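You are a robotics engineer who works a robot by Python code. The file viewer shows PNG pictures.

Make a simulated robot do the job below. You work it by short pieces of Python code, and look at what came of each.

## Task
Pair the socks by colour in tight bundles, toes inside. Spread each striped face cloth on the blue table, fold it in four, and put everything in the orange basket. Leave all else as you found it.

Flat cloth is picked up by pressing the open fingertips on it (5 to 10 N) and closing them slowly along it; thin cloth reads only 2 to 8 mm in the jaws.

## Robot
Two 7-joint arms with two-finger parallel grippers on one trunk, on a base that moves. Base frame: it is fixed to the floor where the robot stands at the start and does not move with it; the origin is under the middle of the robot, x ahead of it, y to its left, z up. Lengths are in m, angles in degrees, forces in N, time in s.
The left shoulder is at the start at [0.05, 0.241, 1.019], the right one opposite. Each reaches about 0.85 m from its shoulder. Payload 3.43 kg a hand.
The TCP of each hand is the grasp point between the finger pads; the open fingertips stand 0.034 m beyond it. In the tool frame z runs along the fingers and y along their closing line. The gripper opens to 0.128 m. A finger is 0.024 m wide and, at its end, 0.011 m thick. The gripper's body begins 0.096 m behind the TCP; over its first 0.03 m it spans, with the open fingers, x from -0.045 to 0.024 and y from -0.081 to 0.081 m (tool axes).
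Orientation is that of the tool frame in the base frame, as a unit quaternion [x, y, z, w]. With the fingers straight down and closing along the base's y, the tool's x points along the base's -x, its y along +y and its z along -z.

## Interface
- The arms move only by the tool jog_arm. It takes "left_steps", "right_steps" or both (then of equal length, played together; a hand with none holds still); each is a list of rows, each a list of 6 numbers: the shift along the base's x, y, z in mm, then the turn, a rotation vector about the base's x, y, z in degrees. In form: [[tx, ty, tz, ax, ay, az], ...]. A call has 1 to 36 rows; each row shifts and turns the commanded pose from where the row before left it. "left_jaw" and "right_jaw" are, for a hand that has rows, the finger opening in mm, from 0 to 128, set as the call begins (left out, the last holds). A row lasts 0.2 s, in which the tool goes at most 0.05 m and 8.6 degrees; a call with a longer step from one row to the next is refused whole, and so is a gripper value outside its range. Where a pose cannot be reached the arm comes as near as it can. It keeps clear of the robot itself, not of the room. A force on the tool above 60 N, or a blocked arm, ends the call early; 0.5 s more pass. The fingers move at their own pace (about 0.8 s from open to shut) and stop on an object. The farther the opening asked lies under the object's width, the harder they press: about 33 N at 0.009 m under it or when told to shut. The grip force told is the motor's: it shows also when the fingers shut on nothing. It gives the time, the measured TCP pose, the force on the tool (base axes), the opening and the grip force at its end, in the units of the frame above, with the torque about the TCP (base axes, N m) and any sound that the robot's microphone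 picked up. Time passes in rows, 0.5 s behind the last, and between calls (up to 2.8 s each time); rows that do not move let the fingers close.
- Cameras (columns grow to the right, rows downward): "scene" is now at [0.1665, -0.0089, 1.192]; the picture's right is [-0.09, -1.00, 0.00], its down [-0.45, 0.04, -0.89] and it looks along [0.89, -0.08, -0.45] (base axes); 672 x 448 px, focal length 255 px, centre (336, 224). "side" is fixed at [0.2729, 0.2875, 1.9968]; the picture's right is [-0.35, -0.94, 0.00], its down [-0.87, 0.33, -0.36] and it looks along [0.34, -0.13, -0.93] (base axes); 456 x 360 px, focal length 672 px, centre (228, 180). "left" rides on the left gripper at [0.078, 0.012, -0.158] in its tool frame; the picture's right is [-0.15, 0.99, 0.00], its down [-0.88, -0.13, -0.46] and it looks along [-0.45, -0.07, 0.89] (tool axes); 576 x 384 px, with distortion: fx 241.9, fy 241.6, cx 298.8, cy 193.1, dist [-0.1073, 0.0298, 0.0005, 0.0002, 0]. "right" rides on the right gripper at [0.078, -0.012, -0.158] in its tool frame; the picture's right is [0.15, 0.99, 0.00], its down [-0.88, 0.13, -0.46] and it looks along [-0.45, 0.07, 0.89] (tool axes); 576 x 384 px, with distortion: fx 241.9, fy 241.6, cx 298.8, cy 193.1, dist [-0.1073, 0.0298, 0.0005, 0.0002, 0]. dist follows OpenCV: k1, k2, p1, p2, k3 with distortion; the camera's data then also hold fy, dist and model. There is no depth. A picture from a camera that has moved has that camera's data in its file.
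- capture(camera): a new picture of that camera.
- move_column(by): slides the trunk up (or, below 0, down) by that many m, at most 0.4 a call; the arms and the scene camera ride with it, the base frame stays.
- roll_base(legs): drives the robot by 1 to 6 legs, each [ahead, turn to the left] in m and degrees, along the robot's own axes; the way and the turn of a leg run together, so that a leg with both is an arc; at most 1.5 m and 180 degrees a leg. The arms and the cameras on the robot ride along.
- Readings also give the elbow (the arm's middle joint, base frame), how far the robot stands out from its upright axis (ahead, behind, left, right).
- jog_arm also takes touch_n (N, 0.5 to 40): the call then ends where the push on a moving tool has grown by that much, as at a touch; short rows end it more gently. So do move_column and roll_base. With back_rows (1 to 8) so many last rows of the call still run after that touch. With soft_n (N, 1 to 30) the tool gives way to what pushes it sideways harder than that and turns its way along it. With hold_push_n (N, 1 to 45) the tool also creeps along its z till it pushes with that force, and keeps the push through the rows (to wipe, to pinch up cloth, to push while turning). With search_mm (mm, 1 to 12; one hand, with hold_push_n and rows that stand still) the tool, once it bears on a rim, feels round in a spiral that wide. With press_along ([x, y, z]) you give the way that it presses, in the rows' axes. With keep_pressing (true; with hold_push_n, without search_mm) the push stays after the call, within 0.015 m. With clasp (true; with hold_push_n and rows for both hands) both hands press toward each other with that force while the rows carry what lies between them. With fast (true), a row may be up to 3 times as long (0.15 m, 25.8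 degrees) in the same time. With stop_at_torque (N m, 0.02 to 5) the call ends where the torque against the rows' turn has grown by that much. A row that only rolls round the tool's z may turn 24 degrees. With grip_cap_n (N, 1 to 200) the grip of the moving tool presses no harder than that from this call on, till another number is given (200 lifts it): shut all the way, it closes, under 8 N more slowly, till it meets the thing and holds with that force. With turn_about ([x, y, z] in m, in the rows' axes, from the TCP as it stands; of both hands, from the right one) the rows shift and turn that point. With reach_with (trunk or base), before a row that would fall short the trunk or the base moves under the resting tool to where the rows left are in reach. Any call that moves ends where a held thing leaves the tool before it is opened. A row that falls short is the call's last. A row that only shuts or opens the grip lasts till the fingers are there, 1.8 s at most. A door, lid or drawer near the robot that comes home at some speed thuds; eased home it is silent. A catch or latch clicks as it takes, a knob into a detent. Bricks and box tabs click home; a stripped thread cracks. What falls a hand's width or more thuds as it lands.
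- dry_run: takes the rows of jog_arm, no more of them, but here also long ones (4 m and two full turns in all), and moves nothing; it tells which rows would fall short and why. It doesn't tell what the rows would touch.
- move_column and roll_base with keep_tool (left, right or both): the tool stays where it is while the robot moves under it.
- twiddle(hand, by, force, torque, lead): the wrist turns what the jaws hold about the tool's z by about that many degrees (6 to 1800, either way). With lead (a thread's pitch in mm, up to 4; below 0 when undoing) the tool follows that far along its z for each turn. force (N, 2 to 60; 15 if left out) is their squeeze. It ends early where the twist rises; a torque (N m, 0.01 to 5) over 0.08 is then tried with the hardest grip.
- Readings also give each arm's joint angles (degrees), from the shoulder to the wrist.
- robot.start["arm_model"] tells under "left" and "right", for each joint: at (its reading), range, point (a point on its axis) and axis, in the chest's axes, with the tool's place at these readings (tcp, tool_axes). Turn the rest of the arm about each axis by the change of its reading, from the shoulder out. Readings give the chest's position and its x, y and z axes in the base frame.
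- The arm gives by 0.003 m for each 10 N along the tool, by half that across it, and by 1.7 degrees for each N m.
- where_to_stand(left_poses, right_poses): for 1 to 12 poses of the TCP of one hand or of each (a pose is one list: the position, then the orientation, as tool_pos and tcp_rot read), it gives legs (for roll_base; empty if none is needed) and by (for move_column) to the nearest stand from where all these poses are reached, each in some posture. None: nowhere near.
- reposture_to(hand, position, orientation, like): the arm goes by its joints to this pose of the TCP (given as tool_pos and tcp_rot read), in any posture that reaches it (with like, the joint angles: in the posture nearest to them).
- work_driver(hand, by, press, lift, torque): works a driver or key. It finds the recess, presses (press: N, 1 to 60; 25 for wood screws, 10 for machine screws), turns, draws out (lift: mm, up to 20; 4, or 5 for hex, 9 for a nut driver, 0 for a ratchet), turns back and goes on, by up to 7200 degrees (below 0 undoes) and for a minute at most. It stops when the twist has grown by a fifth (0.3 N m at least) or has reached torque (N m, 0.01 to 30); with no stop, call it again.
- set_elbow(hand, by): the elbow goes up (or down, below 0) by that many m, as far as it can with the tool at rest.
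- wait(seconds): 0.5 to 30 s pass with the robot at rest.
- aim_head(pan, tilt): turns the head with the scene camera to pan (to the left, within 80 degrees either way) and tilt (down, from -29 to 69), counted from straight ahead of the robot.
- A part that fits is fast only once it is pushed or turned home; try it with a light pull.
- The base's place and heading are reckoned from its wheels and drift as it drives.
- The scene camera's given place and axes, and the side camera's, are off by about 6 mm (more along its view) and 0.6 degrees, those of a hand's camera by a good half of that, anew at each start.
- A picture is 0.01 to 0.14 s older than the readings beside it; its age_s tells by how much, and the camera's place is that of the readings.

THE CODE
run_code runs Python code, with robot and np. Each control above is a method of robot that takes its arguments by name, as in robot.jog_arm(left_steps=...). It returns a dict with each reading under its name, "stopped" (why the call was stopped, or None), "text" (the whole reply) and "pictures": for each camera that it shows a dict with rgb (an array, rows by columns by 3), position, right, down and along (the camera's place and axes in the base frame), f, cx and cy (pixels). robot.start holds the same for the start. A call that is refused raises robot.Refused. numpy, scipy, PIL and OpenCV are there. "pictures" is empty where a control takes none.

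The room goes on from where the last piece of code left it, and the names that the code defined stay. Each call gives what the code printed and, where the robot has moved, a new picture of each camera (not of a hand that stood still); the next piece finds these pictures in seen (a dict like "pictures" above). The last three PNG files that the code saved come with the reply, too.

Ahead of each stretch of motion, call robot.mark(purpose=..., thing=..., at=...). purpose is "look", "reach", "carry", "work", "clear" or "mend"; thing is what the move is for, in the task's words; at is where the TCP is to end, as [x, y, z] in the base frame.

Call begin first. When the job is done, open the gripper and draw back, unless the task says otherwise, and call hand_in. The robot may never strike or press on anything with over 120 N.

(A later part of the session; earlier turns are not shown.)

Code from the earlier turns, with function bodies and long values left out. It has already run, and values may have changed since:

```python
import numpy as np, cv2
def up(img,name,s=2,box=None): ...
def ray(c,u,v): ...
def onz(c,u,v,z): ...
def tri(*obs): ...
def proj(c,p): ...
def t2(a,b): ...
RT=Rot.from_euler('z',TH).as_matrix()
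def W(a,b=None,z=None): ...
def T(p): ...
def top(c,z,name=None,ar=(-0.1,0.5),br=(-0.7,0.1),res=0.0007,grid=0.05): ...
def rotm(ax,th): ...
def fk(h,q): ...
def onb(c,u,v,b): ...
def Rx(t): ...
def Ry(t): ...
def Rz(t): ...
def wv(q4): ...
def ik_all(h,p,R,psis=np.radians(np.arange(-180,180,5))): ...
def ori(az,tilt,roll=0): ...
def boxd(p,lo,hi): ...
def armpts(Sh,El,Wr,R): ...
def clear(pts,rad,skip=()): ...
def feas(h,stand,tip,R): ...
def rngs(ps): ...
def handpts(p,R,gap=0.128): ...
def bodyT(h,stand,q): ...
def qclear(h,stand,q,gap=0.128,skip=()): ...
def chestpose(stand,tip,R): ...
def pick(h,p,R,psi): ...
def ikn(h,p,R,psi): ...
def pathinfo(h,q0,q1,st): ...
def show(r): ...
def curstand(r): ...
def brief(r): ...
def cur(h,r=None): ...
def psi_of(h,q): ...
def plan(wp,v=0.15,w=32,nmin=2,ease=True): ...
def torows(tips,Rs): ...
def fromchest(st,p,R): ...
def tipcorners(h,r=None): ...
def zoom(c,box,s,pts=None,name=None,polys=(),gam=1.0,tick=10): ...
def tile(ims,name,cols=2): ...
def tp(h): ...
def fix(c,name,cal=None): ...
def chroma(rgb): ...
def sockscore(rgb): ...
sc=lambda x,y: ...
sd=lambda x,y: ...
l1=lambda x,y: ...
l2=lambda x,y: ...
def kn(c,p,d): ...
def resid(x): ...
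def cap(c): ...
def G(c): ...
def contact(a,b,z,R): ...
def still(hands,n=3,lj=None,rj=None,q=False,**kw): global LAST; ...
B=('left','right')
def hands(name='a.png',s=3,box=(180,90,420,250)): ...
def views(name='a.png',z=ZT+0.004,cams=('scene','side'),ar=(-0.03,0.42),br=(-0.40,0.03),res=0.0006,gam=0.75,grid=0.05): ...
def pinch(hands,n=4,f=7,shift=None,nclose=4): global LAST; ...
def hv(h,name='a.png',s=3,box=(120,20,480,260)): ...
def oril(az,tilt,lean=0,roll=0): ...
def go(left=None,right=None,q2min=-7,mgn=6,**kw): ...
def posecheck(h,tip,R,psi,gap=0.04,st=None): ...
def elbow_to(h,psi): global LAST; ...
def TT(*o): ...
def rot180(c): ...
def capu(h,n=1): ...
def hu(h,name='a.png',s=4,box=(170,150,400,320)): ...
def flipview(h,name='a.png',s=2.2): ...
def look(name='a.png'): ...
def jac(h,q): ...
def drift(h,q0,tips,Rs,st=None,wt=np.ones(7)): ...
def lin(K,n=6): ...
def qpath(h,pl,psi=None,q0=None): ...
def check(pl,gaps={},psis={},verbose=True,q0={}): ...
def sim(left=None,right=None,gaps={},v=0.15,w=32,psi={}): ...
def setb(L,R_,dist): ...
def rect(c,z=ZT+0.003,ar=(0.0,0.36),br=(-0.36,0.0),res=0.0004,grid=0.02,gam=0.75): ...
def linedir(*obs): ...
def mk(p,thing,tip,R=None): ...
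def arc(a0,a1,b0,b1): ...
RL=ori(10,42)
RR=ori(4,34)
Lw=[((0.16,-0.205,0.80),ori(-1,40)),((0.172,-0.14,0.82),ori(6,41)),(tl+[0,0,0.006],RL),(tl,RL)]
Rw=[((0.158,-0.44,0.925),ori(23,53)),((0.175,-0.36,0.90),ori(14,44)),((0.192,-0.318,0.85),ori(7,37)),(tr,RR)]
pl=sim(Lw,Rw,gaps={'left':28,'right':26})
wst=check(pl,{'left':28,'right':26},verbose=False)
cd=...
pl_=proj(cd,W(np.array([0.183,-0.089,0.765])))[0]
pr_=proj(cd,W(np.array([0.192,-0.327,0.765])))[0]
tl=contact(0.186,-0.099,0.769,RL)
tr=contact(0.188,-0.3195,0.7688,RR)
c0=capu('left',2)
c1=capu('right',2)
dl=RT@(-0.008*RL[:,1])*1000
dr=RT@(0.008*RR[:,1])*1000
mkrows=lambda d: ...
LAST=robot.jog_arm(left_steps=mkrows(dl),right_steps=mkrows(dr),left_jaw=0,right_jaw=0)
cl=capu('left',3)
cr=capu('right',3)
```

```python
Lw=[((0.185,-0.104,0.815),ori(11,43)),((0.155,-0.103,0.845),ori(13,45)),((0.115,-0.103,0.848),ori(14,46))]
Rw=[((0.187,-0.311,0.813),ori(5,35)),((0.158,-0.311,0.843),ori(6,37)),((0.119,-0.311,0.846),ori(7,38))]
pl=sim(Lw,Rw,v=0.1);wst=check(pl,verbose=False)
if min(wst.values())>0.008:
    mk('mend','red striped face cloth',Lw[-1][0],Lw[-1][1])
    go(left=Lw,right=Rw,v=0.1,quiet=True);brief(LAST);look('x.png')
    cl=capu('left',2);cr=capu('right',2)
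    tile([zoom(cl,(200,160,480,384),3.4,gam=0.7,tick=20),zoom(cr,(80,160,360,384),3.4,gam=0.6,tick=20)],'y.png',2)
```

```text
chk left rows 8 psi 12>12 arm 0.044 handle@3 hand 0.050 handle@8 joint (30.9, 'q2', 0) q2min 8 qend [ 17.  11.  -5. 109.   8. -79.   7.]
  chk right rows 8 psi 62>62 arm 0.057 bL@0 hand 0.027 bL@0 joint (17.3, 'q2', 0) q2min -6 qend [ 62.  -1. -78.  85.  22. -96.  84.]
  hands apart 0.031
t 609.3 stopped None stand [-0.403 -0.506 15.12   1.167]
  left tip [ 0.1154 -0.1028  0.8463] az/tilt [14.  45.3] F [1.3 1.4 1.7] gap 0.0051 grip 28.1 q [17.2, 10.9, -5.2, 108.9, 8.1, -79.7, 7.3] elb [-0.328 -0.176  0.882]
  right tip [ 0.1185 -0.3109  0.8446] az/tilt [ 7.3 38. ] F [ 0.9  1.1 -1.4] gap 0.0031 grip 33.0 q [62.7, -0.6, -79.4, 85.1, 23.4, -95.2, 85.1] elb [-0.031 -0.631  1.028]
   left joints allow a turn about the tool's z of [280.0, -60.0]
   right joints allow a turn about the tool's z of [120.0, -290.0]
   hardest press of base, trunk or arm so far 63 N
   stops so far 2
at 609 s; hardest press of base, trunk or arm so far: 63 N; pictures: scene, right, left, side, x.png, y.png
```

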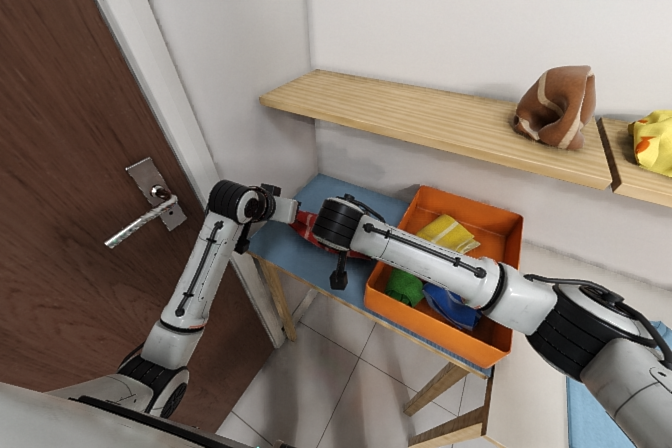

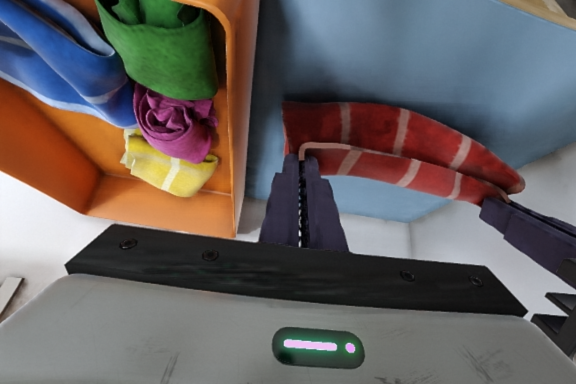

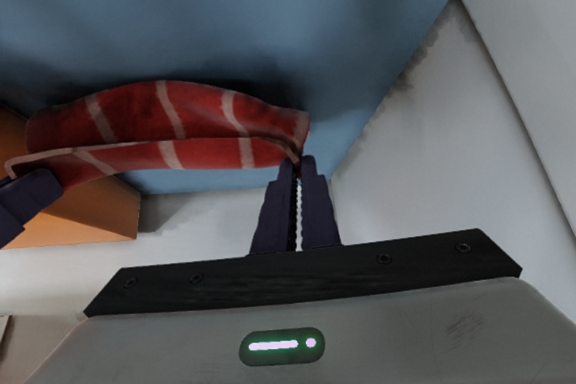

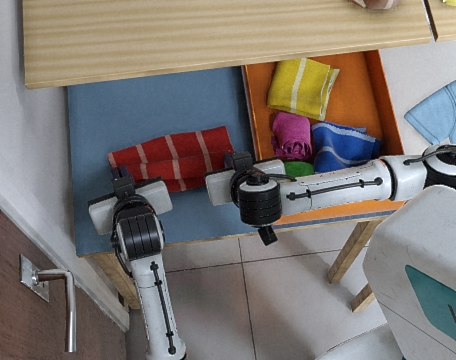

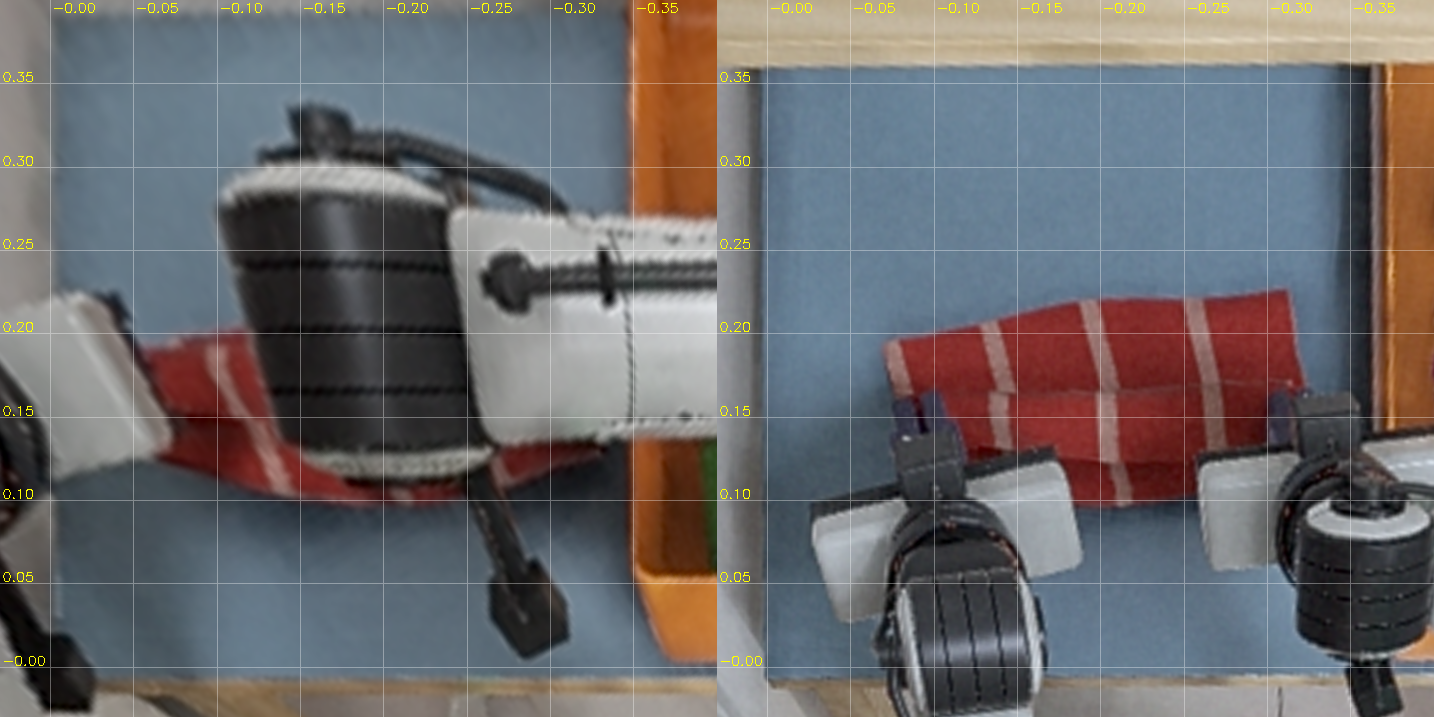

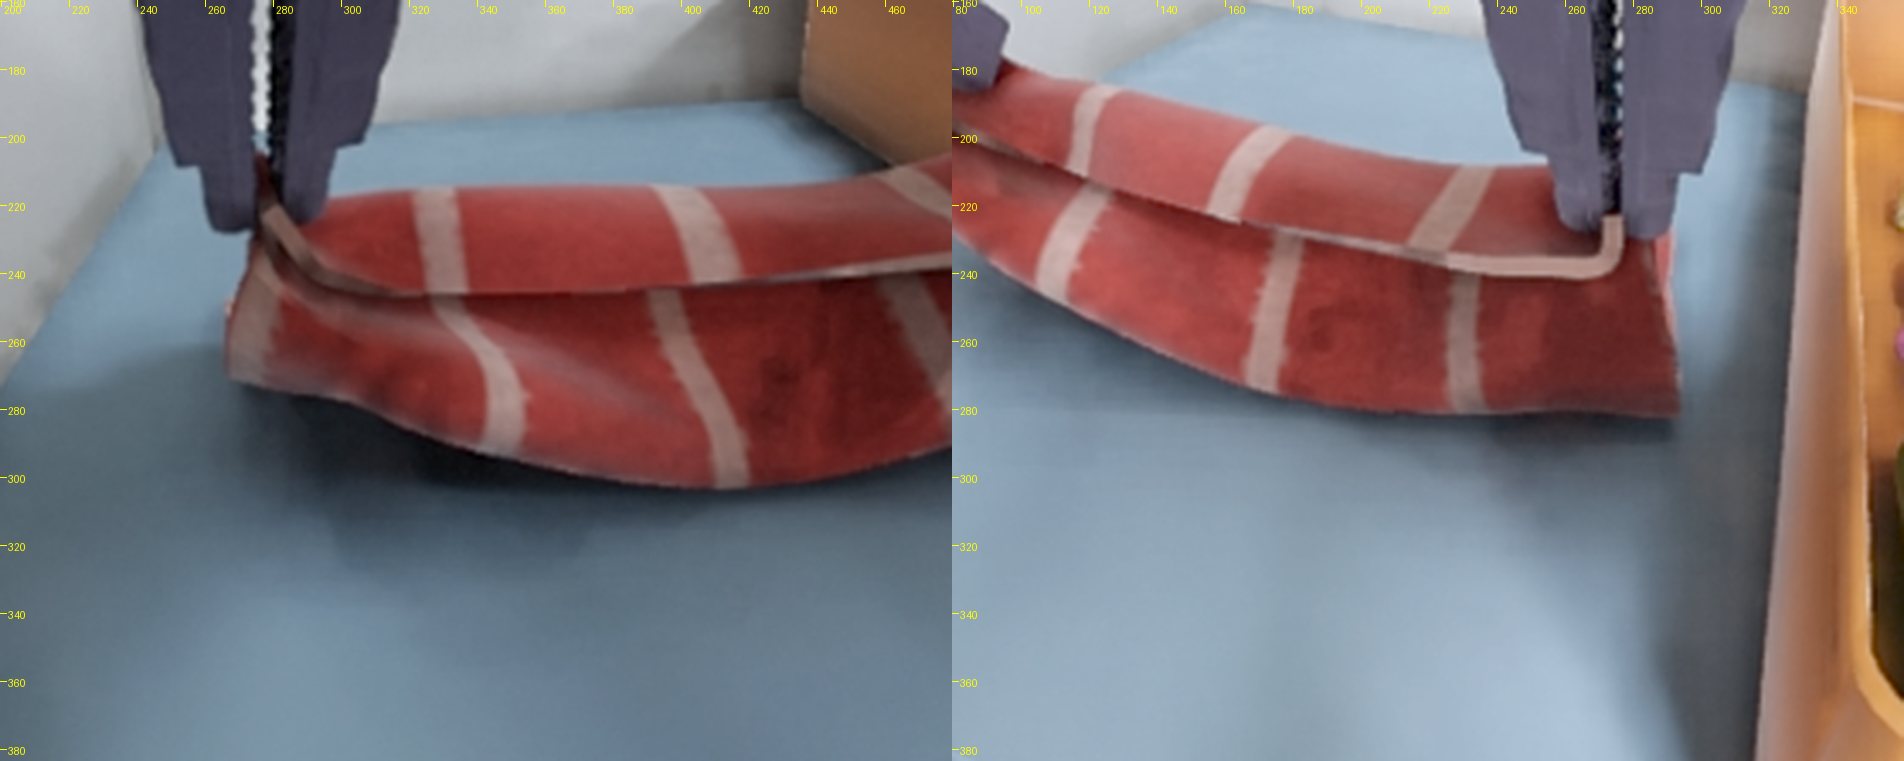

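```python
import inspect
print(cur('left'), cur('right'))
```

```text
(array([ 0.1154, -0.1028,  0.8463]), array([[-0.6837, -0.2387,  0.6896],
       [-0.1661,  0.9711,  0.1715],
       [-0.7106,  0.0028, -0.7036]])) (array([ 0.1185, -0.3109,  0.8446]), array([[-0.7826, -0.1222,  0.6104],
       [-0.0938,  0.9925,  0.0785],
       [-0.6154,  0.0042, -0.7882]]))
at 609 s; hardest press of base, trunk or arm so far: 63 N; pictures: none, as the robot has not moved
```

```python
cs={n:capu(n,4) for n in ['scene','side','left','right']}
tile([zoom(cs['scene'],(150,100,560,400),2.2,tick=20),zoom(cs['side'],(60,60,456,360),2.2,tick=20),zoom(cs['left'],(0,0,576,384),1.6,tick=40,gam=0.8),zoom(cs['right'],(0,0,576,384),1.6,tick=40,gam=0.8)],'y.png',2)
look('x.png')
```

```text
at 609 s; hardest press of base, trunk or arm so far: 63 N; pictures: y.png, x.png
```

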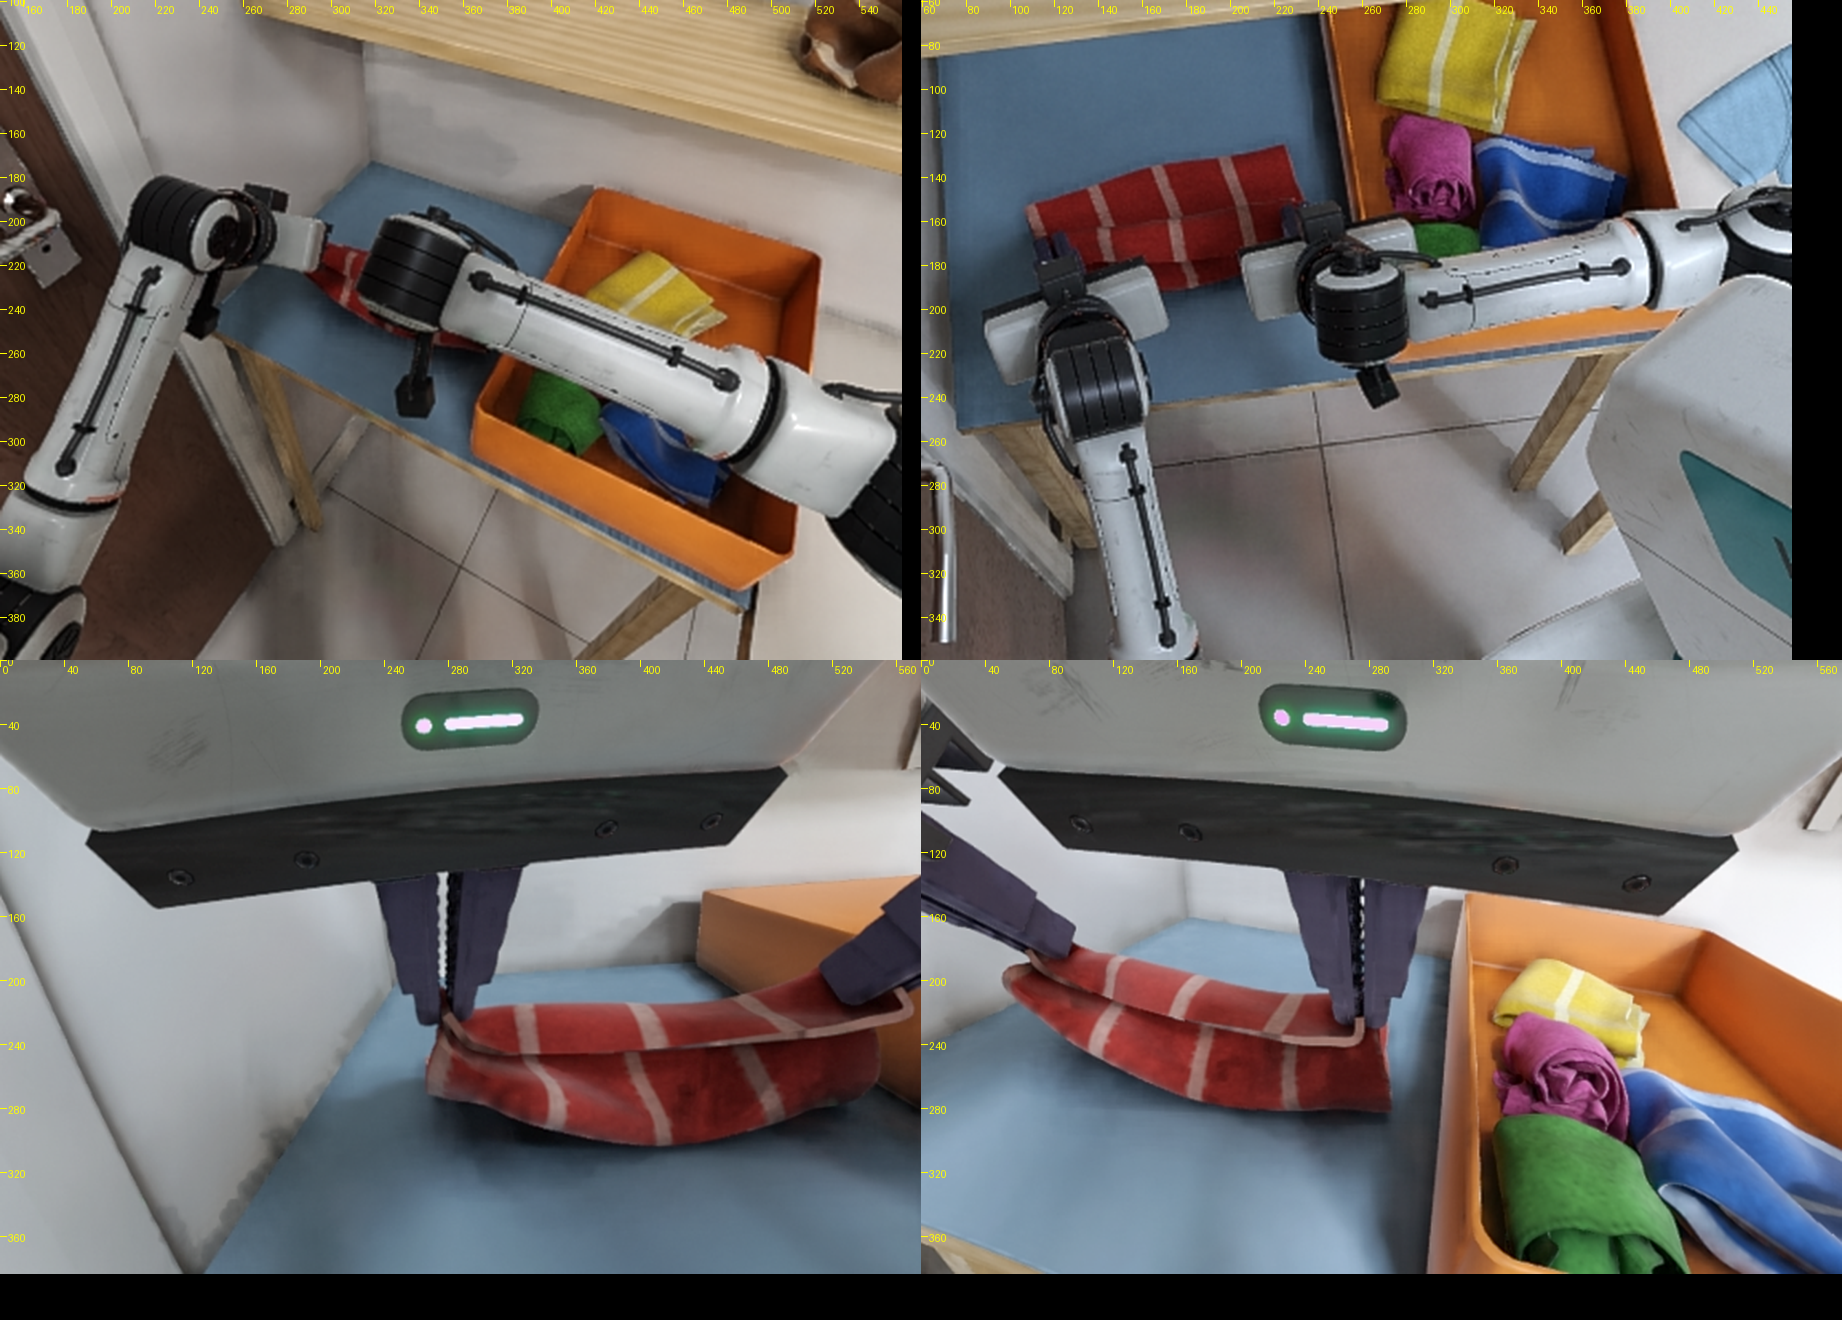

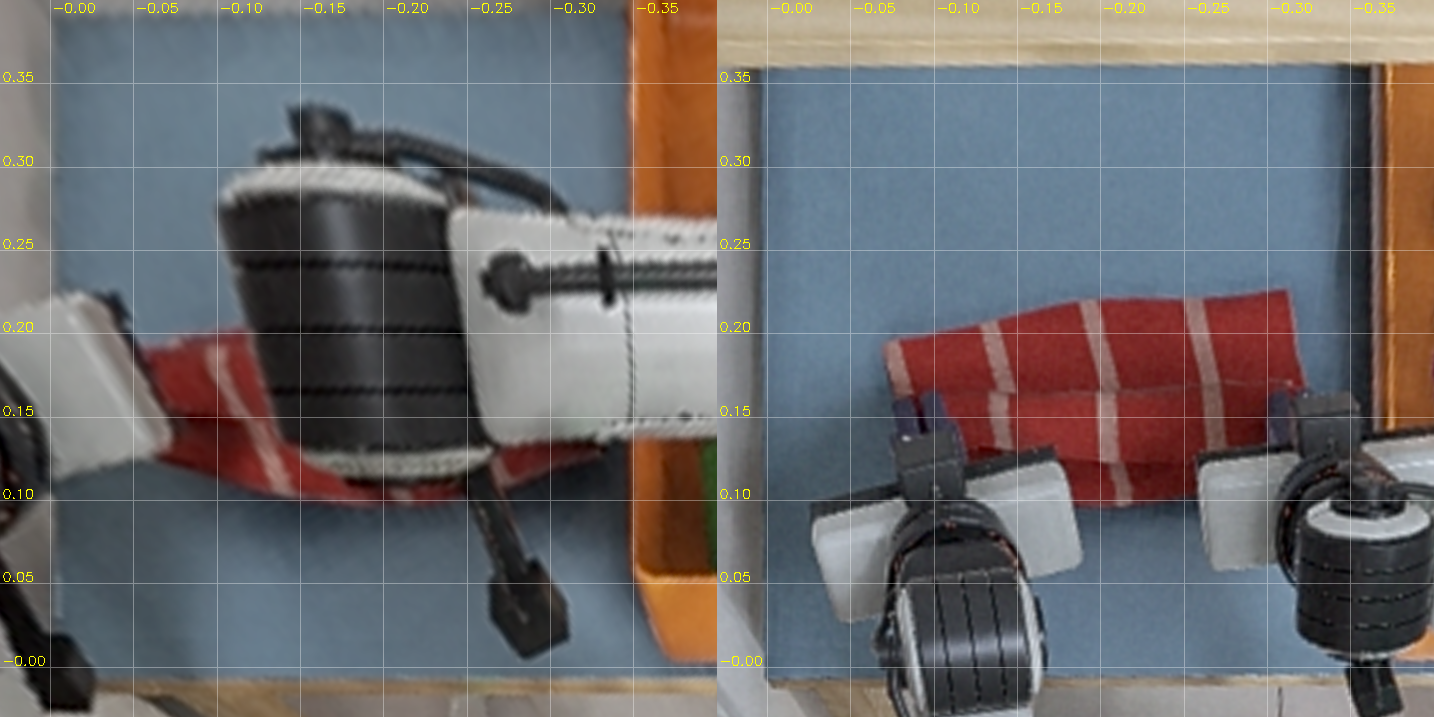

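```python
Lw=[((0.085,-0.101,0.818),ori(17,48)),((0.05,-0.099,0.783),ori(19,50))]
Rw=[((0.085,-0.311,0.816),ori(5,35)),((0.05,-0.311,0.780),ori(3,32))]
pl=sim(Lw,Rw,gaps={'left':0.005,'right':0.005},v=0.1)
print(check(pl,{'left':0.005,'right':0.005}))
go(left=Lw,right=Rw,v=0.1,dry=True)
```

```text
  chk left rows 6 psi 13>12 arm 0.046 handle@0 hand 0.043 handle@3 joint (27.9, 'q4', 6) q2min 10 qend [ -3.  10.  -3. 116.   1. -63.  12.]
  chk right rows 6 psi 64>59 arm 0.078 bF@6 hand 0.029 bL@4 joint (17.0, 'q6', 5) q2min -4 qend [ 55.  -4. -83.  84.  22. -98.  93.]
  hands apart 0.019
  chk left rows 6 psi 13>12 arm 0.046 handle@0 hand 0.043 handle@3 joint (27.9, 'q4', 6) q2min 10 qend [ -3.  10.  -3. 116.   1. -63.  12.]
  chk right rows 6 psi 64>59 arm 0.078 bF@6 hand 0.029 bL@4 joint (17.0, 'q6', 5) q2min -4 qend [ 55.  -4. -83.  84.  22. -98.  93.]
  hands apart 0.019
{'left': 0.04281622527570376, 'right': 0.028861943432208225}
  left q2 min 10.2 margins [ 63.  33. 142.  28. 156.  35. 160.]
  chk left rows 6 psi 13>12 arm 0.046 handle@0 hand 0.043 handle@3 joint (27.9, 'q4', 6) q2min 10 qend [ -3.  10.  -3. 116.   1. -63.  12.]
  chk right rows 6 psi 64>59 arm 0.078 bF@6 hand 0.027 bL@4 joint (17.0, 'q6', 5) q2min -4 qend [ 55.  -4. -83.  84.  22. -98.  93.]
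  hands apart 0.019
  dry: every row is in reach
at 609 s; hardest press of base, trunk or arm so far: 63 N; pictures: scene, side
```

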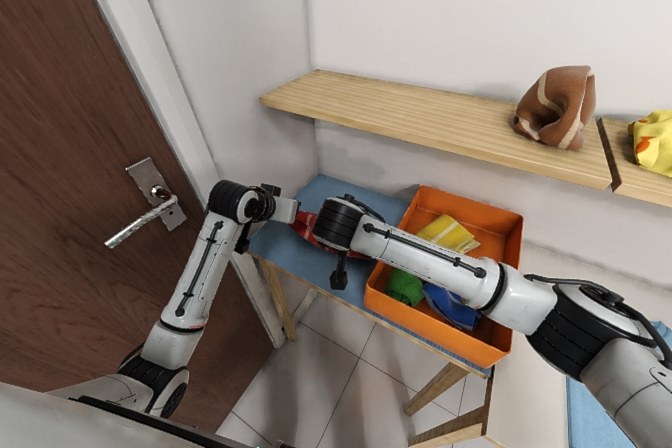

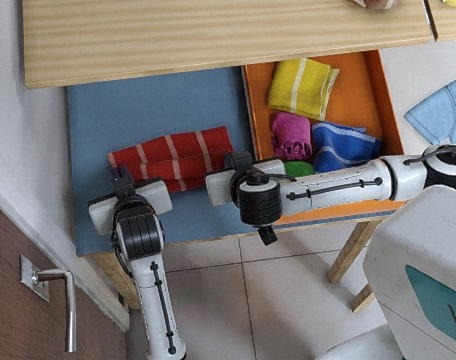

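```python
mk('mend','red face cloth',Lw[-1][0],Lw[-1][1])
go(left=Lw,right=Rw,v=0.1)
cs={n:capu(n,3) for n in ['side','left','right']}
tile([zoom(cs['side'],(60,80,300,280),3.5,tick=20),zoom(cs['left'],(100,120,576,384),1.9,tick=40,gam=0.8),zoom(cs['right'],(0,120,476,384),1.9,tick=40,gam=0.8),rect(cs['side'],res=0.0005)],'y.png',2)
```

```text
chk left rows 6 psi 13>12 arm 0.046 handle@0 hand 0.043 handle@3 joint (27.9, 'q4', 6) q2min 10 qend [ -3.  10.  -3. 116.   1. -63.  12.]
  chk right rows 6 psi 64>59 arm 0.078 bF@6 hand 0.027 bL@4 joint (17.0, 'q6', 5) q2min -4 qend [ 55.  -4. -83.  84.  22. -98.  93.]
  hands apart 0.019
t 611.1 stopped None stand [-0.403 -0.505 15.12   1.168]
  left tip [ 0.05   -0.0989  0.7831] az/tilt [19.1 50.4] F [-1.3  1.6  2.3] gap 0.0048 grip 27.9 q [-3.3, 9.9, -3.0, 116.1, 0.5, -62.4, 12.3] elb [-0.429 -0.209  0.862]
  right tip [ 0.0503 -0.311   0.7799] az/tilt [ 3.1 32.2] F [ 1.2 -0.2 -0.8] gap 0.0031 grip 33.1 q [55.2, -4.3, -82.9, 84.2, 22.0, -97.7, 93.0] elb [-0.058 -0.617  0.994]
   left joints allow a turn about the tool's z of [300.0, -30.0]
   right joints allow a turn about the tool's z of [100.0, -290.0]
   hardest press of base, trunk or arm so far 63 N
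   stops so far 2
  psi [12, 59]
at 611 s; hardest press of base, trunk or arm so far: 63 N; pictures: scene, right, left, side, y.png
```

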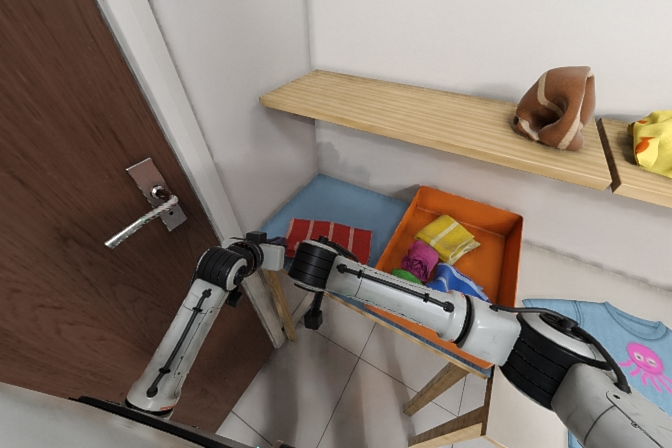

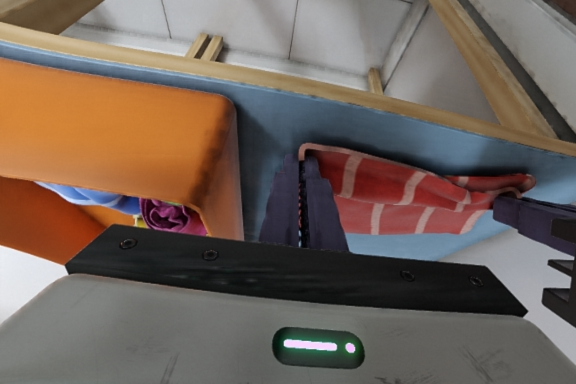

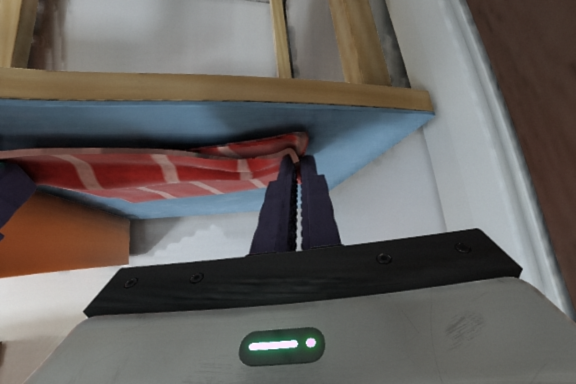

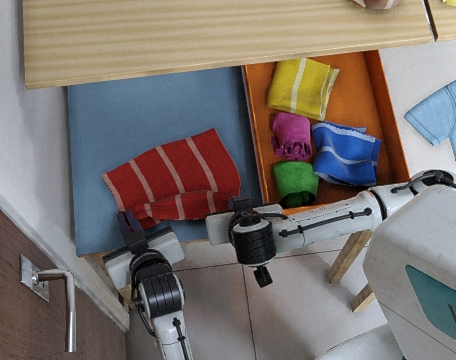

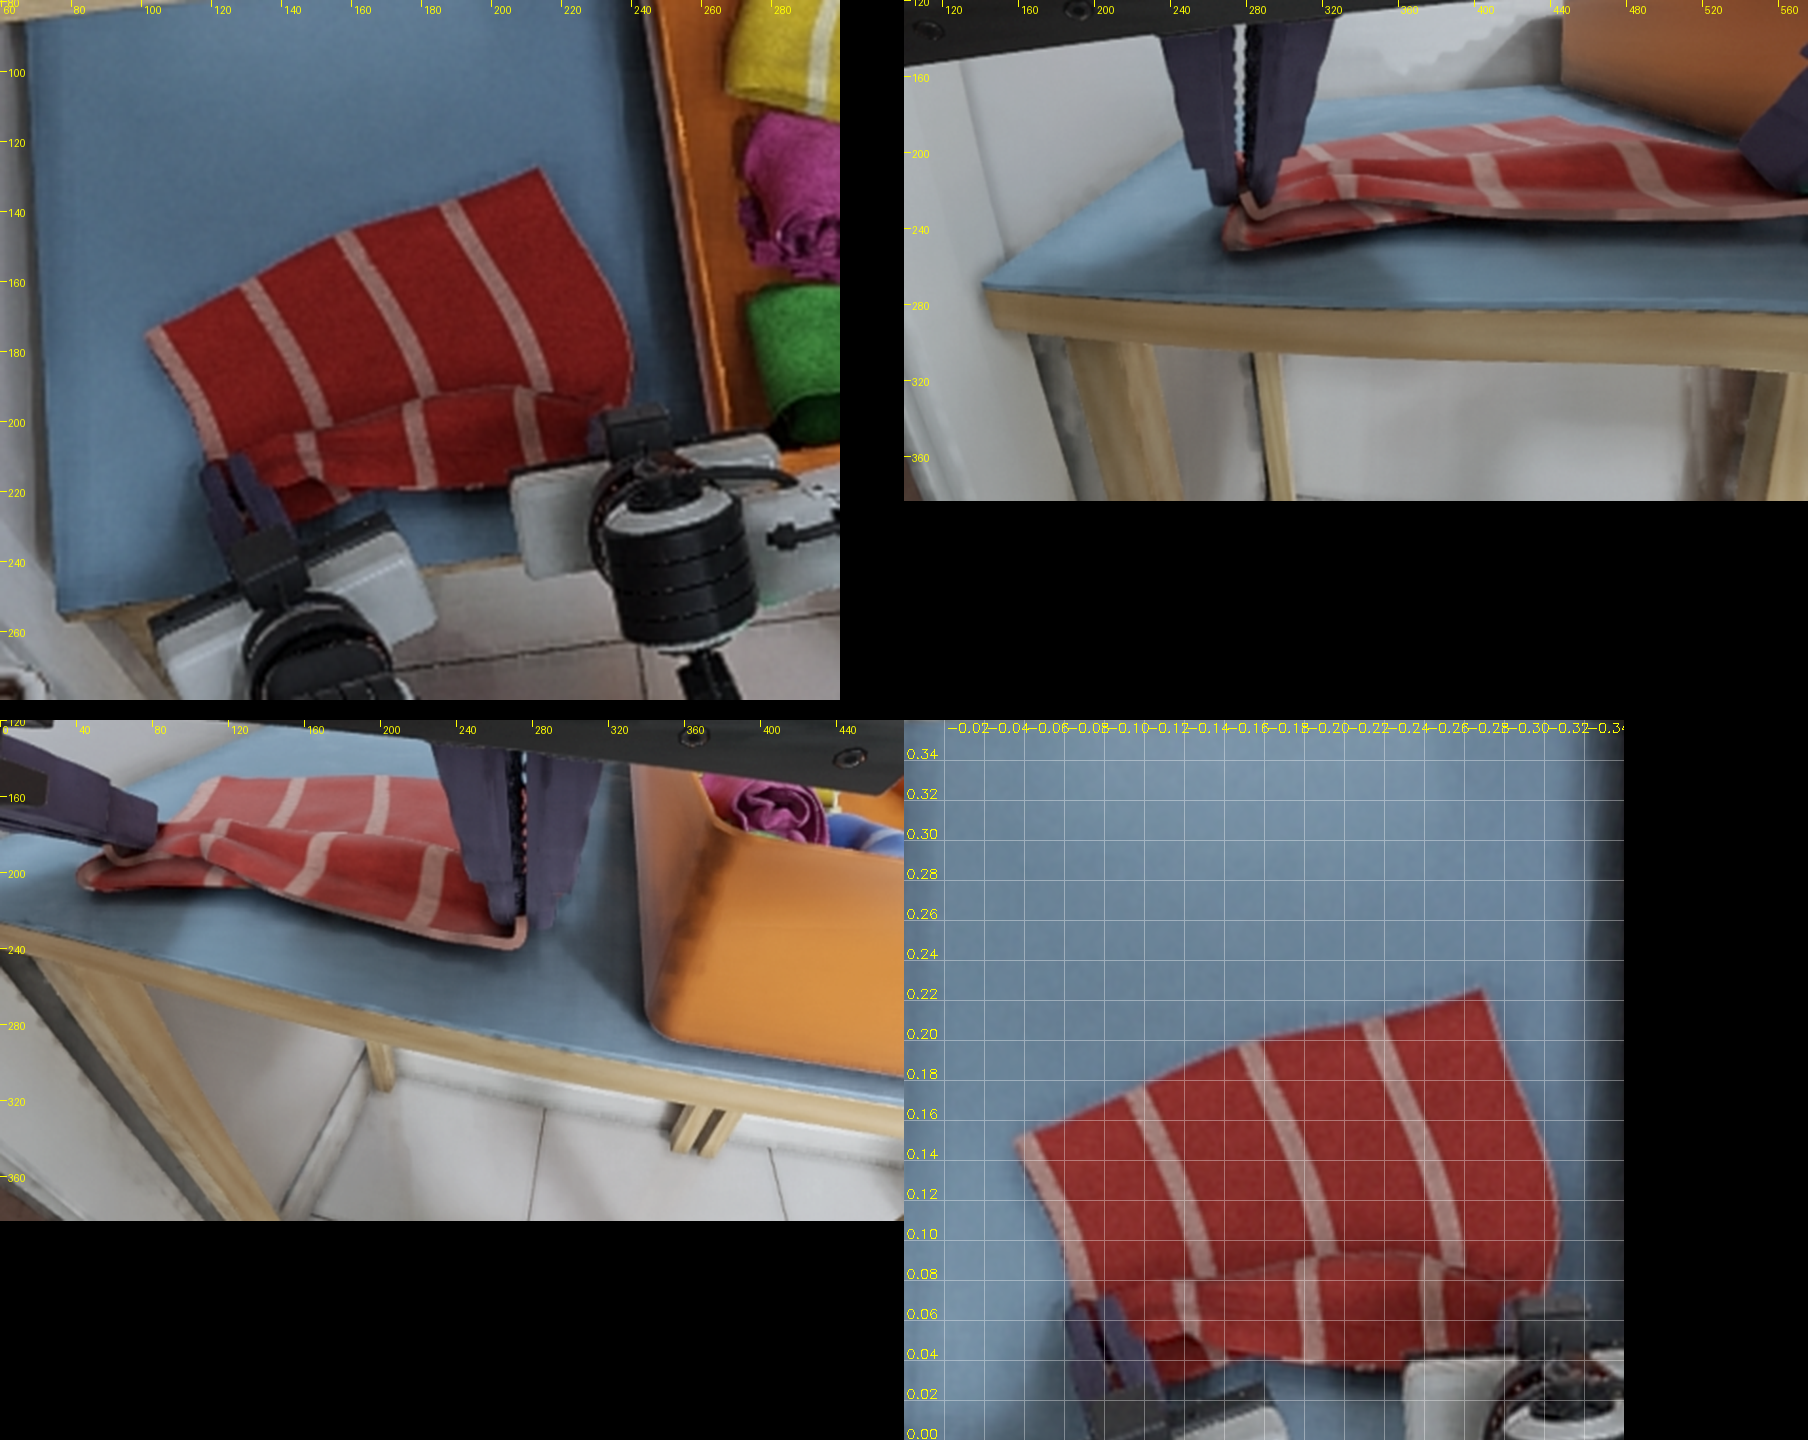

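```python
def uv(az): 
    r=np.radians(az);return np.array([np.cos(r),np.sin(r),0]),np.array([-np.sin(r),np.cos(r),0])
CL=np.array([0.151,-0.055,0.7635]);CR=np.array([0.225,-0.288,0.7635])
RL=ori(24,42);RR=ori(15,36)
u,v=uv(24);pL=contact(*(CL-0.011*u-0.006*v),RL)
u,v=uv(18);pR=contact(*(CR-0.011*u+0.006*v),RR)
print(pL,pR)
up=np.array([0,0,1.])
Lw=[((0.048,-0.099,0.815),ori(19,50)),((0.09,-0.085,0.83),ori(22,46)),(pL+0.04*up-np.array([0.01,0.004,0]),RL)]
Rw=[((0.05,-0.311,0.815),ori(3,32)),((0.125,-0.30,0.835),ori(9,34)),(pR+0.04*up-np.array([0.01,0.002,0]),RR)]
pl=sim(Lw+[(pL,RL)],Rw+[(pR,RR)],gaps={'left':30,'right':28})
go(left=Lw+[(pL,RL)],right=Rw+[(pR,RR)],lj=30,rj=28,dry=True);
```

```text
[ 0.1505 -0.0618  0.7705] [ 0.2209 -0.2835  0.7697]
  chk left rows 10 psi 12>9 arm 0.043 handle@8 hand 0.021 handle@3 joint (23.6, 'q4', 2) q2min 7 qend [ 22.   7.  -5.  88.  -1. -69.  14.]
  chk right rows 10 psi 59>65 arm 0.050 bL@10 hand 0.015 bL@1 joint (13.0, 'q6', 2) q2min -6 qend [ 63.  -6. -79.  51.  27. -66.  66.]
  hands apart 0.019
  left q2 min 7.0 margins [ 63.  30. 142.  24. 162.  37. 158.]
  chk left rows 10 psi 12>9 arm 0.043 handle@8 hand 0.021 handle@3 joint (23.6, 'q4', 2) q2min 7 qend [ 22.   7.  -5.  88.  -1. -69.  14.]
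  chk right rows 10 psi 59>65 arm 0.050 bL@10 hand 0.015 bL@1 joint (13.0, 'q6', 2) q2min -6 qend [ 63.  -6. -79.  51.  27. -66.  66.]
  hands apart 0.019
  dry: every row is in reach
at 611 s; hardest press of base, trunk or arm so far: 63 N; pictures: scene, side
```

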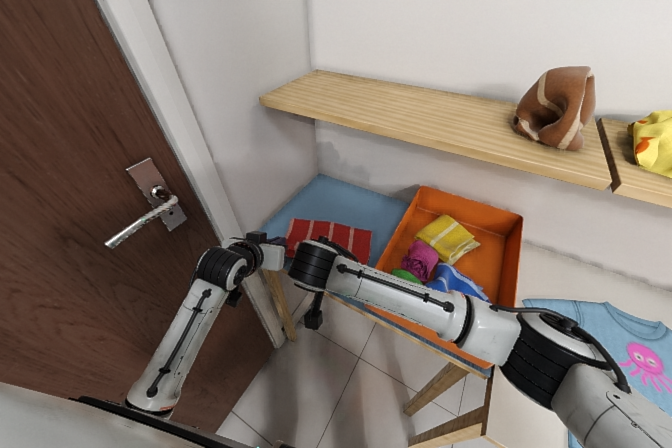

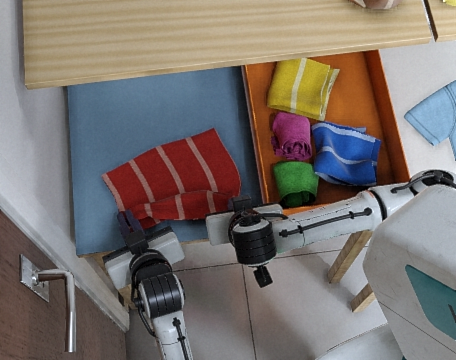

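```python
mk('mend','red face cloth',pL,RL)
still(B,3,lj=30,rj=28,q=True)
Lw=[((0.052,-0.101,0.812),ori(19,50)),((0.098,-0.091,0.825),ori(22,46)),(pL+0.035*up-np.array([0.008,0.004,0]),RL)]
Rw=[((0.052,-0.309,0.812),ori(3,32)),((0.13,-0.298,0.83),ori(9,34)),(pR+0.035*up-np.array([0.008,0.002,0]),RR)]
go(left=Lw,right=Rw,v=0.14)
cs={n:capu(n,3) for n in ['side','left','right']}
tile([zoom(cs['side'],(60,80,300,280),3.5,tick=20),rect(cs['side'],res=0.0005),zoom(cs['left'],(180,160,420,340),3.5,tick=20,gam=0.8,pts=[W(CL)]),zoom(cs['right'],(160,160,400,340),3.5,tick=20,gam=0.8,pts=[W(CR)])],'y.png',2)
```

```text
chk left rows 9 psi 12>9 arm 0.044 handle@9 hand 0.028 handle@3 joint (24.5, 'q4', 2) q2min 7 qend [ 22.   7.  -4.  94.  -1. -75.  13.]
  chk right rows 9 psi 59>65 arm 0.073 shelf@9 hand 0.015 bL@0 joint (13.6, 'q6', 2) q2min -5 qend [ 65.  -4. -78.  59.  29. -72.  66.]
  hands apart 0.016
t 614.8 stopped None stand [-0.403 -0.506 15.12   1.167]
  left tip [ 0.1427 -0.0657  0.8054] az/tilt [23.6 41.9] F [-0.4  0.8  1.6] gap 0.0299 grip 0.0 q [22.6, 7.0, -4.2, 94.4, -0.4, -75.5, 13.0] elb [-0.295 -0.189  0.891]
  right tip [ 0.213  -0.2859  0.8048] az/tilt [15.  35.8] F [-0.9  0.4 -1.8] gap 0.0279 grip 0.0 q [64.3, -4.1, -76.4, 58.9, 28.1, -72.3, 65.9] elb [-0.033 -0.612  1.038]
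   left joints allow a turn about the tool's z of [280.0, -80.0]
   right joints allow a turn about the tool's z of [120.0, -260.0]
   hardest press of base, trunk or arm so far 63 N
   stops so far 2
  psi [9, 64]
at 615 s; hardest press of base, trunk or arm so far: 63 N; pictures: scene, right, left, side, y.png
```

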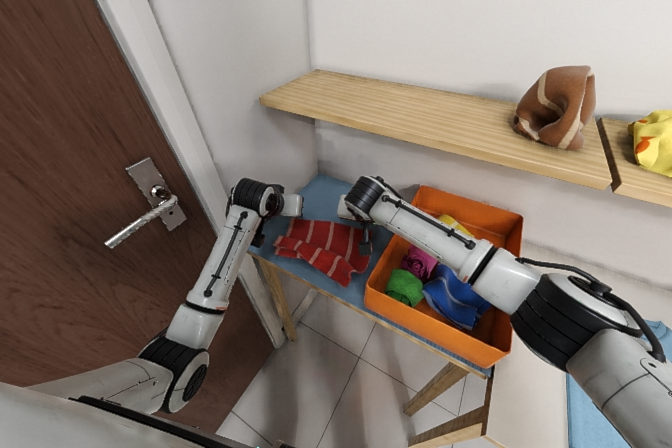

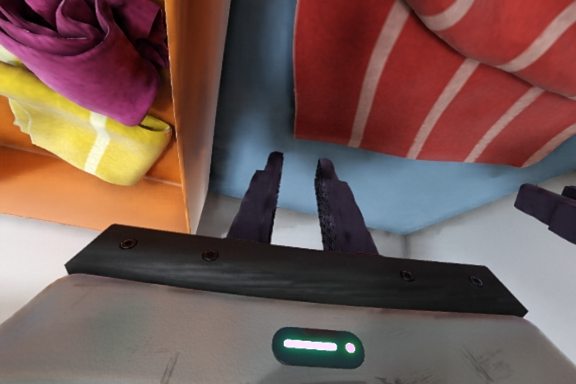

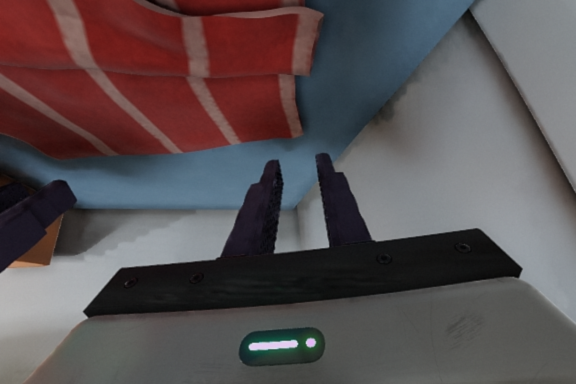

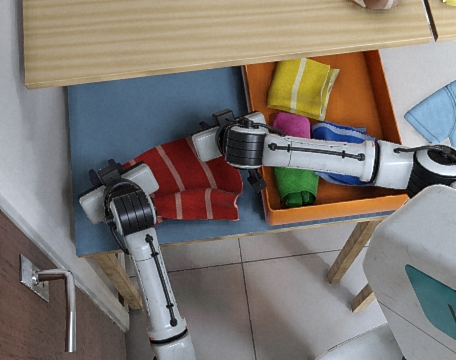

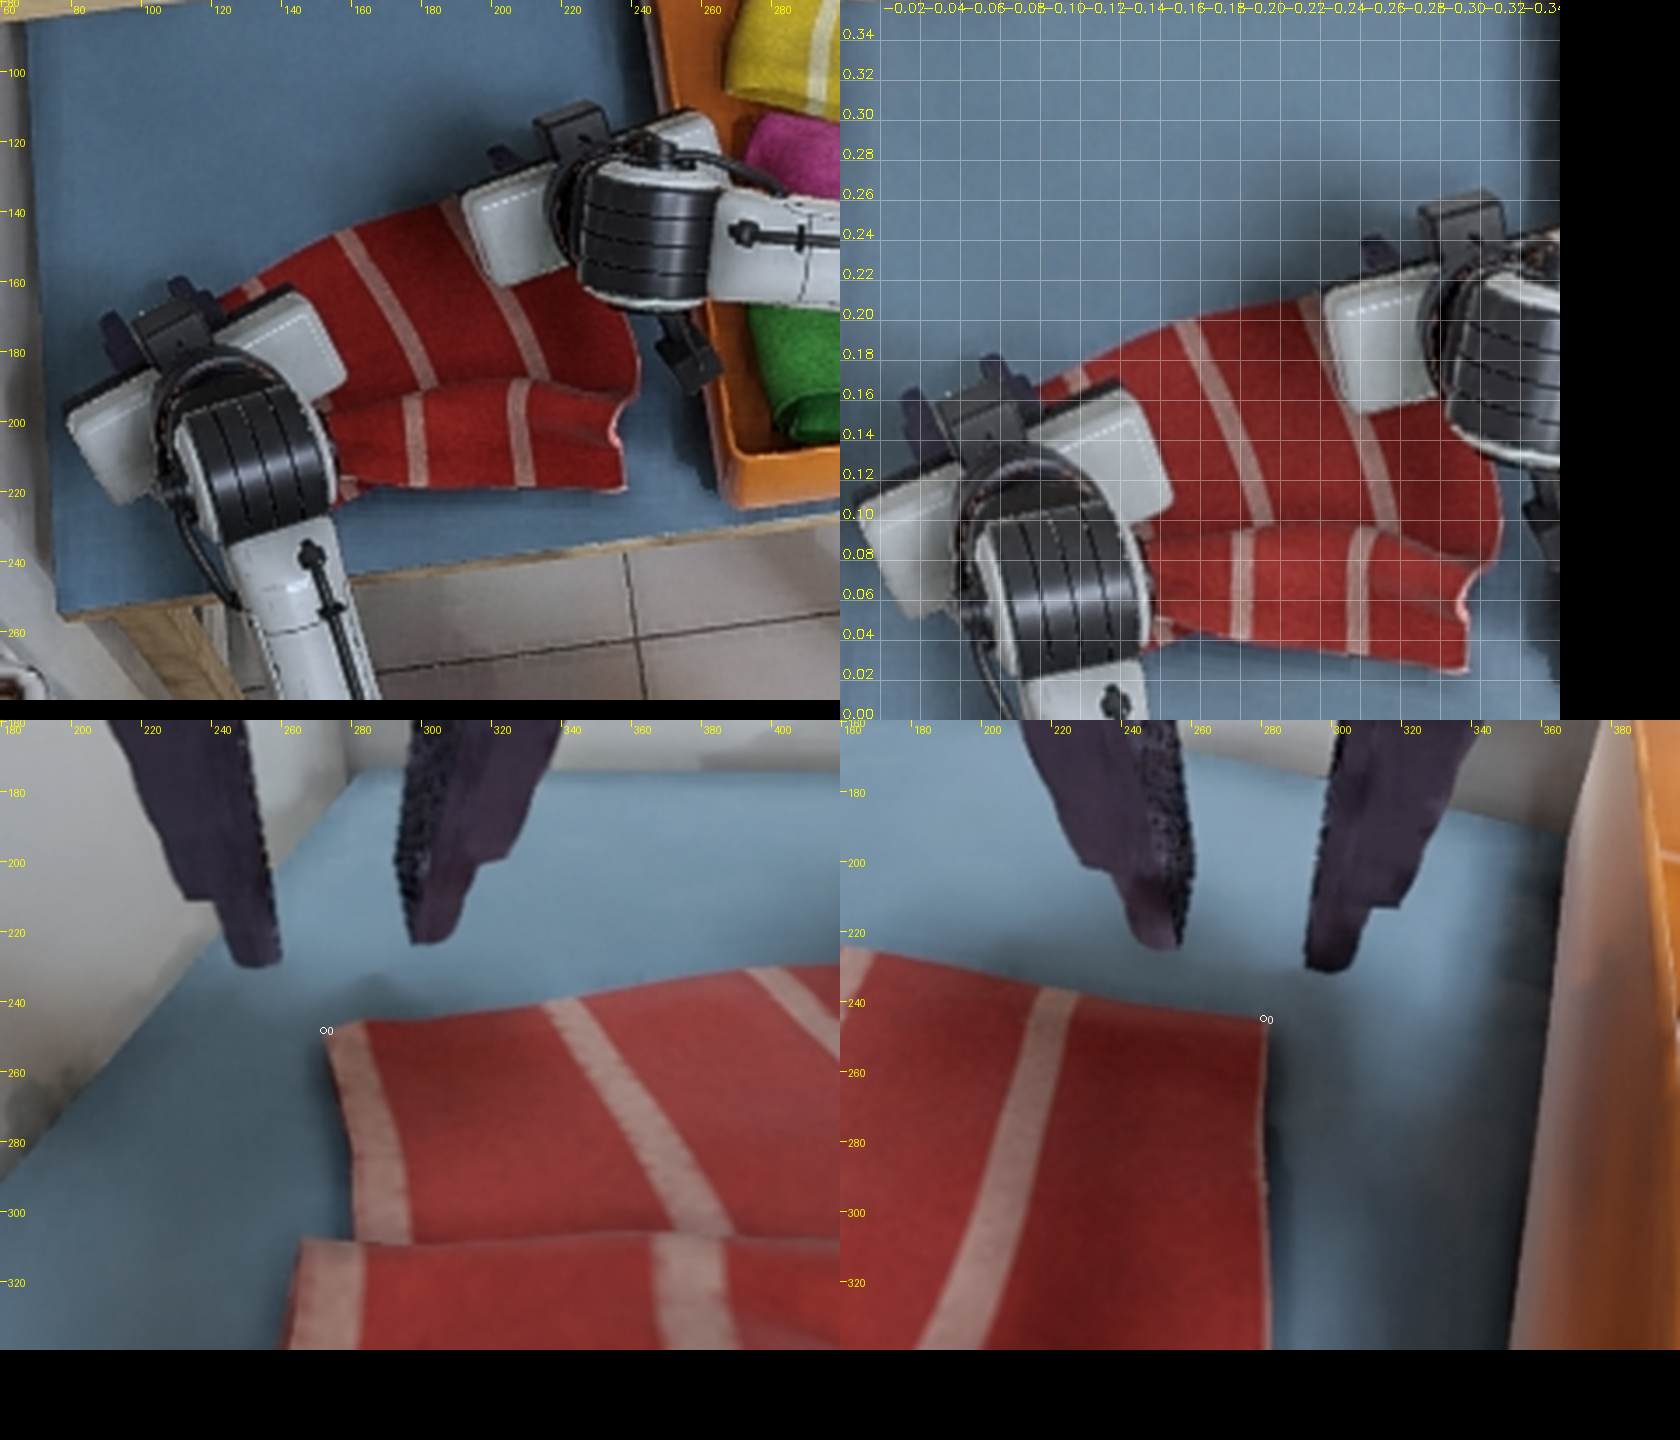

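```python
go(left=[(pL,RL)],right=[(pR,RR)],v=0.08,quiet=True)
pinch(B,n=3,f=7,shift={'left':-0.011*RL[:,1],'right':0.011*RR[:,1]},nclose=6)
cs={n:capu(n,3) for n in ['left','right']}
tile([zoom(cs['left'],(180,160,420,340),3.5,tick=20,gam=0.8),zoom(cs['right'],(160,160,400,340),3.5,tick=20,gam=0.8)],'y.png',2)
```

```text
pressed [('left', array([ 0.1505, -0.0621,  0.7705]), 4.8), ('right', array([ 0.221 , -0.2829,  0.7696]), 6.9)]
t 619.1 stopped None stand [-0.404 -0.506 15.12   1.167]
  left tip [ 0.1545 -0.072   0.7705] az/tilt [24.1 42.2] F [0.6 3.1 7. ] gap 0.0034 grip 30.3 q [22.1, 5.7, -5.4, 87.9, -2.7, -68.5, 14.3] elb [-0.295 -0.196  0.889]
  right tip [ 0.2181 -0.2723  0.7696] az/tilt [15.2 36.3] F [-1.6 -0.1  6.4] gap 0.0031 grip 33.0 q [62.2, -9.2, -77.1, 47.7, 25.9, -65.2, 64.5] elb [-0.049 -0.588  1.03 ]
   left joints allow a turn about the tool's z of [290.0, -80.0]
   right joints allow a turn about the tool's z of [100.0, -250.0]
   hardest press of base, trunk or arm so far 63 N
   stops so far 2
at 619 s; hardest press of base, trunk or arm so far: 63 N; pictures: scene, right, left, side, y.png
```

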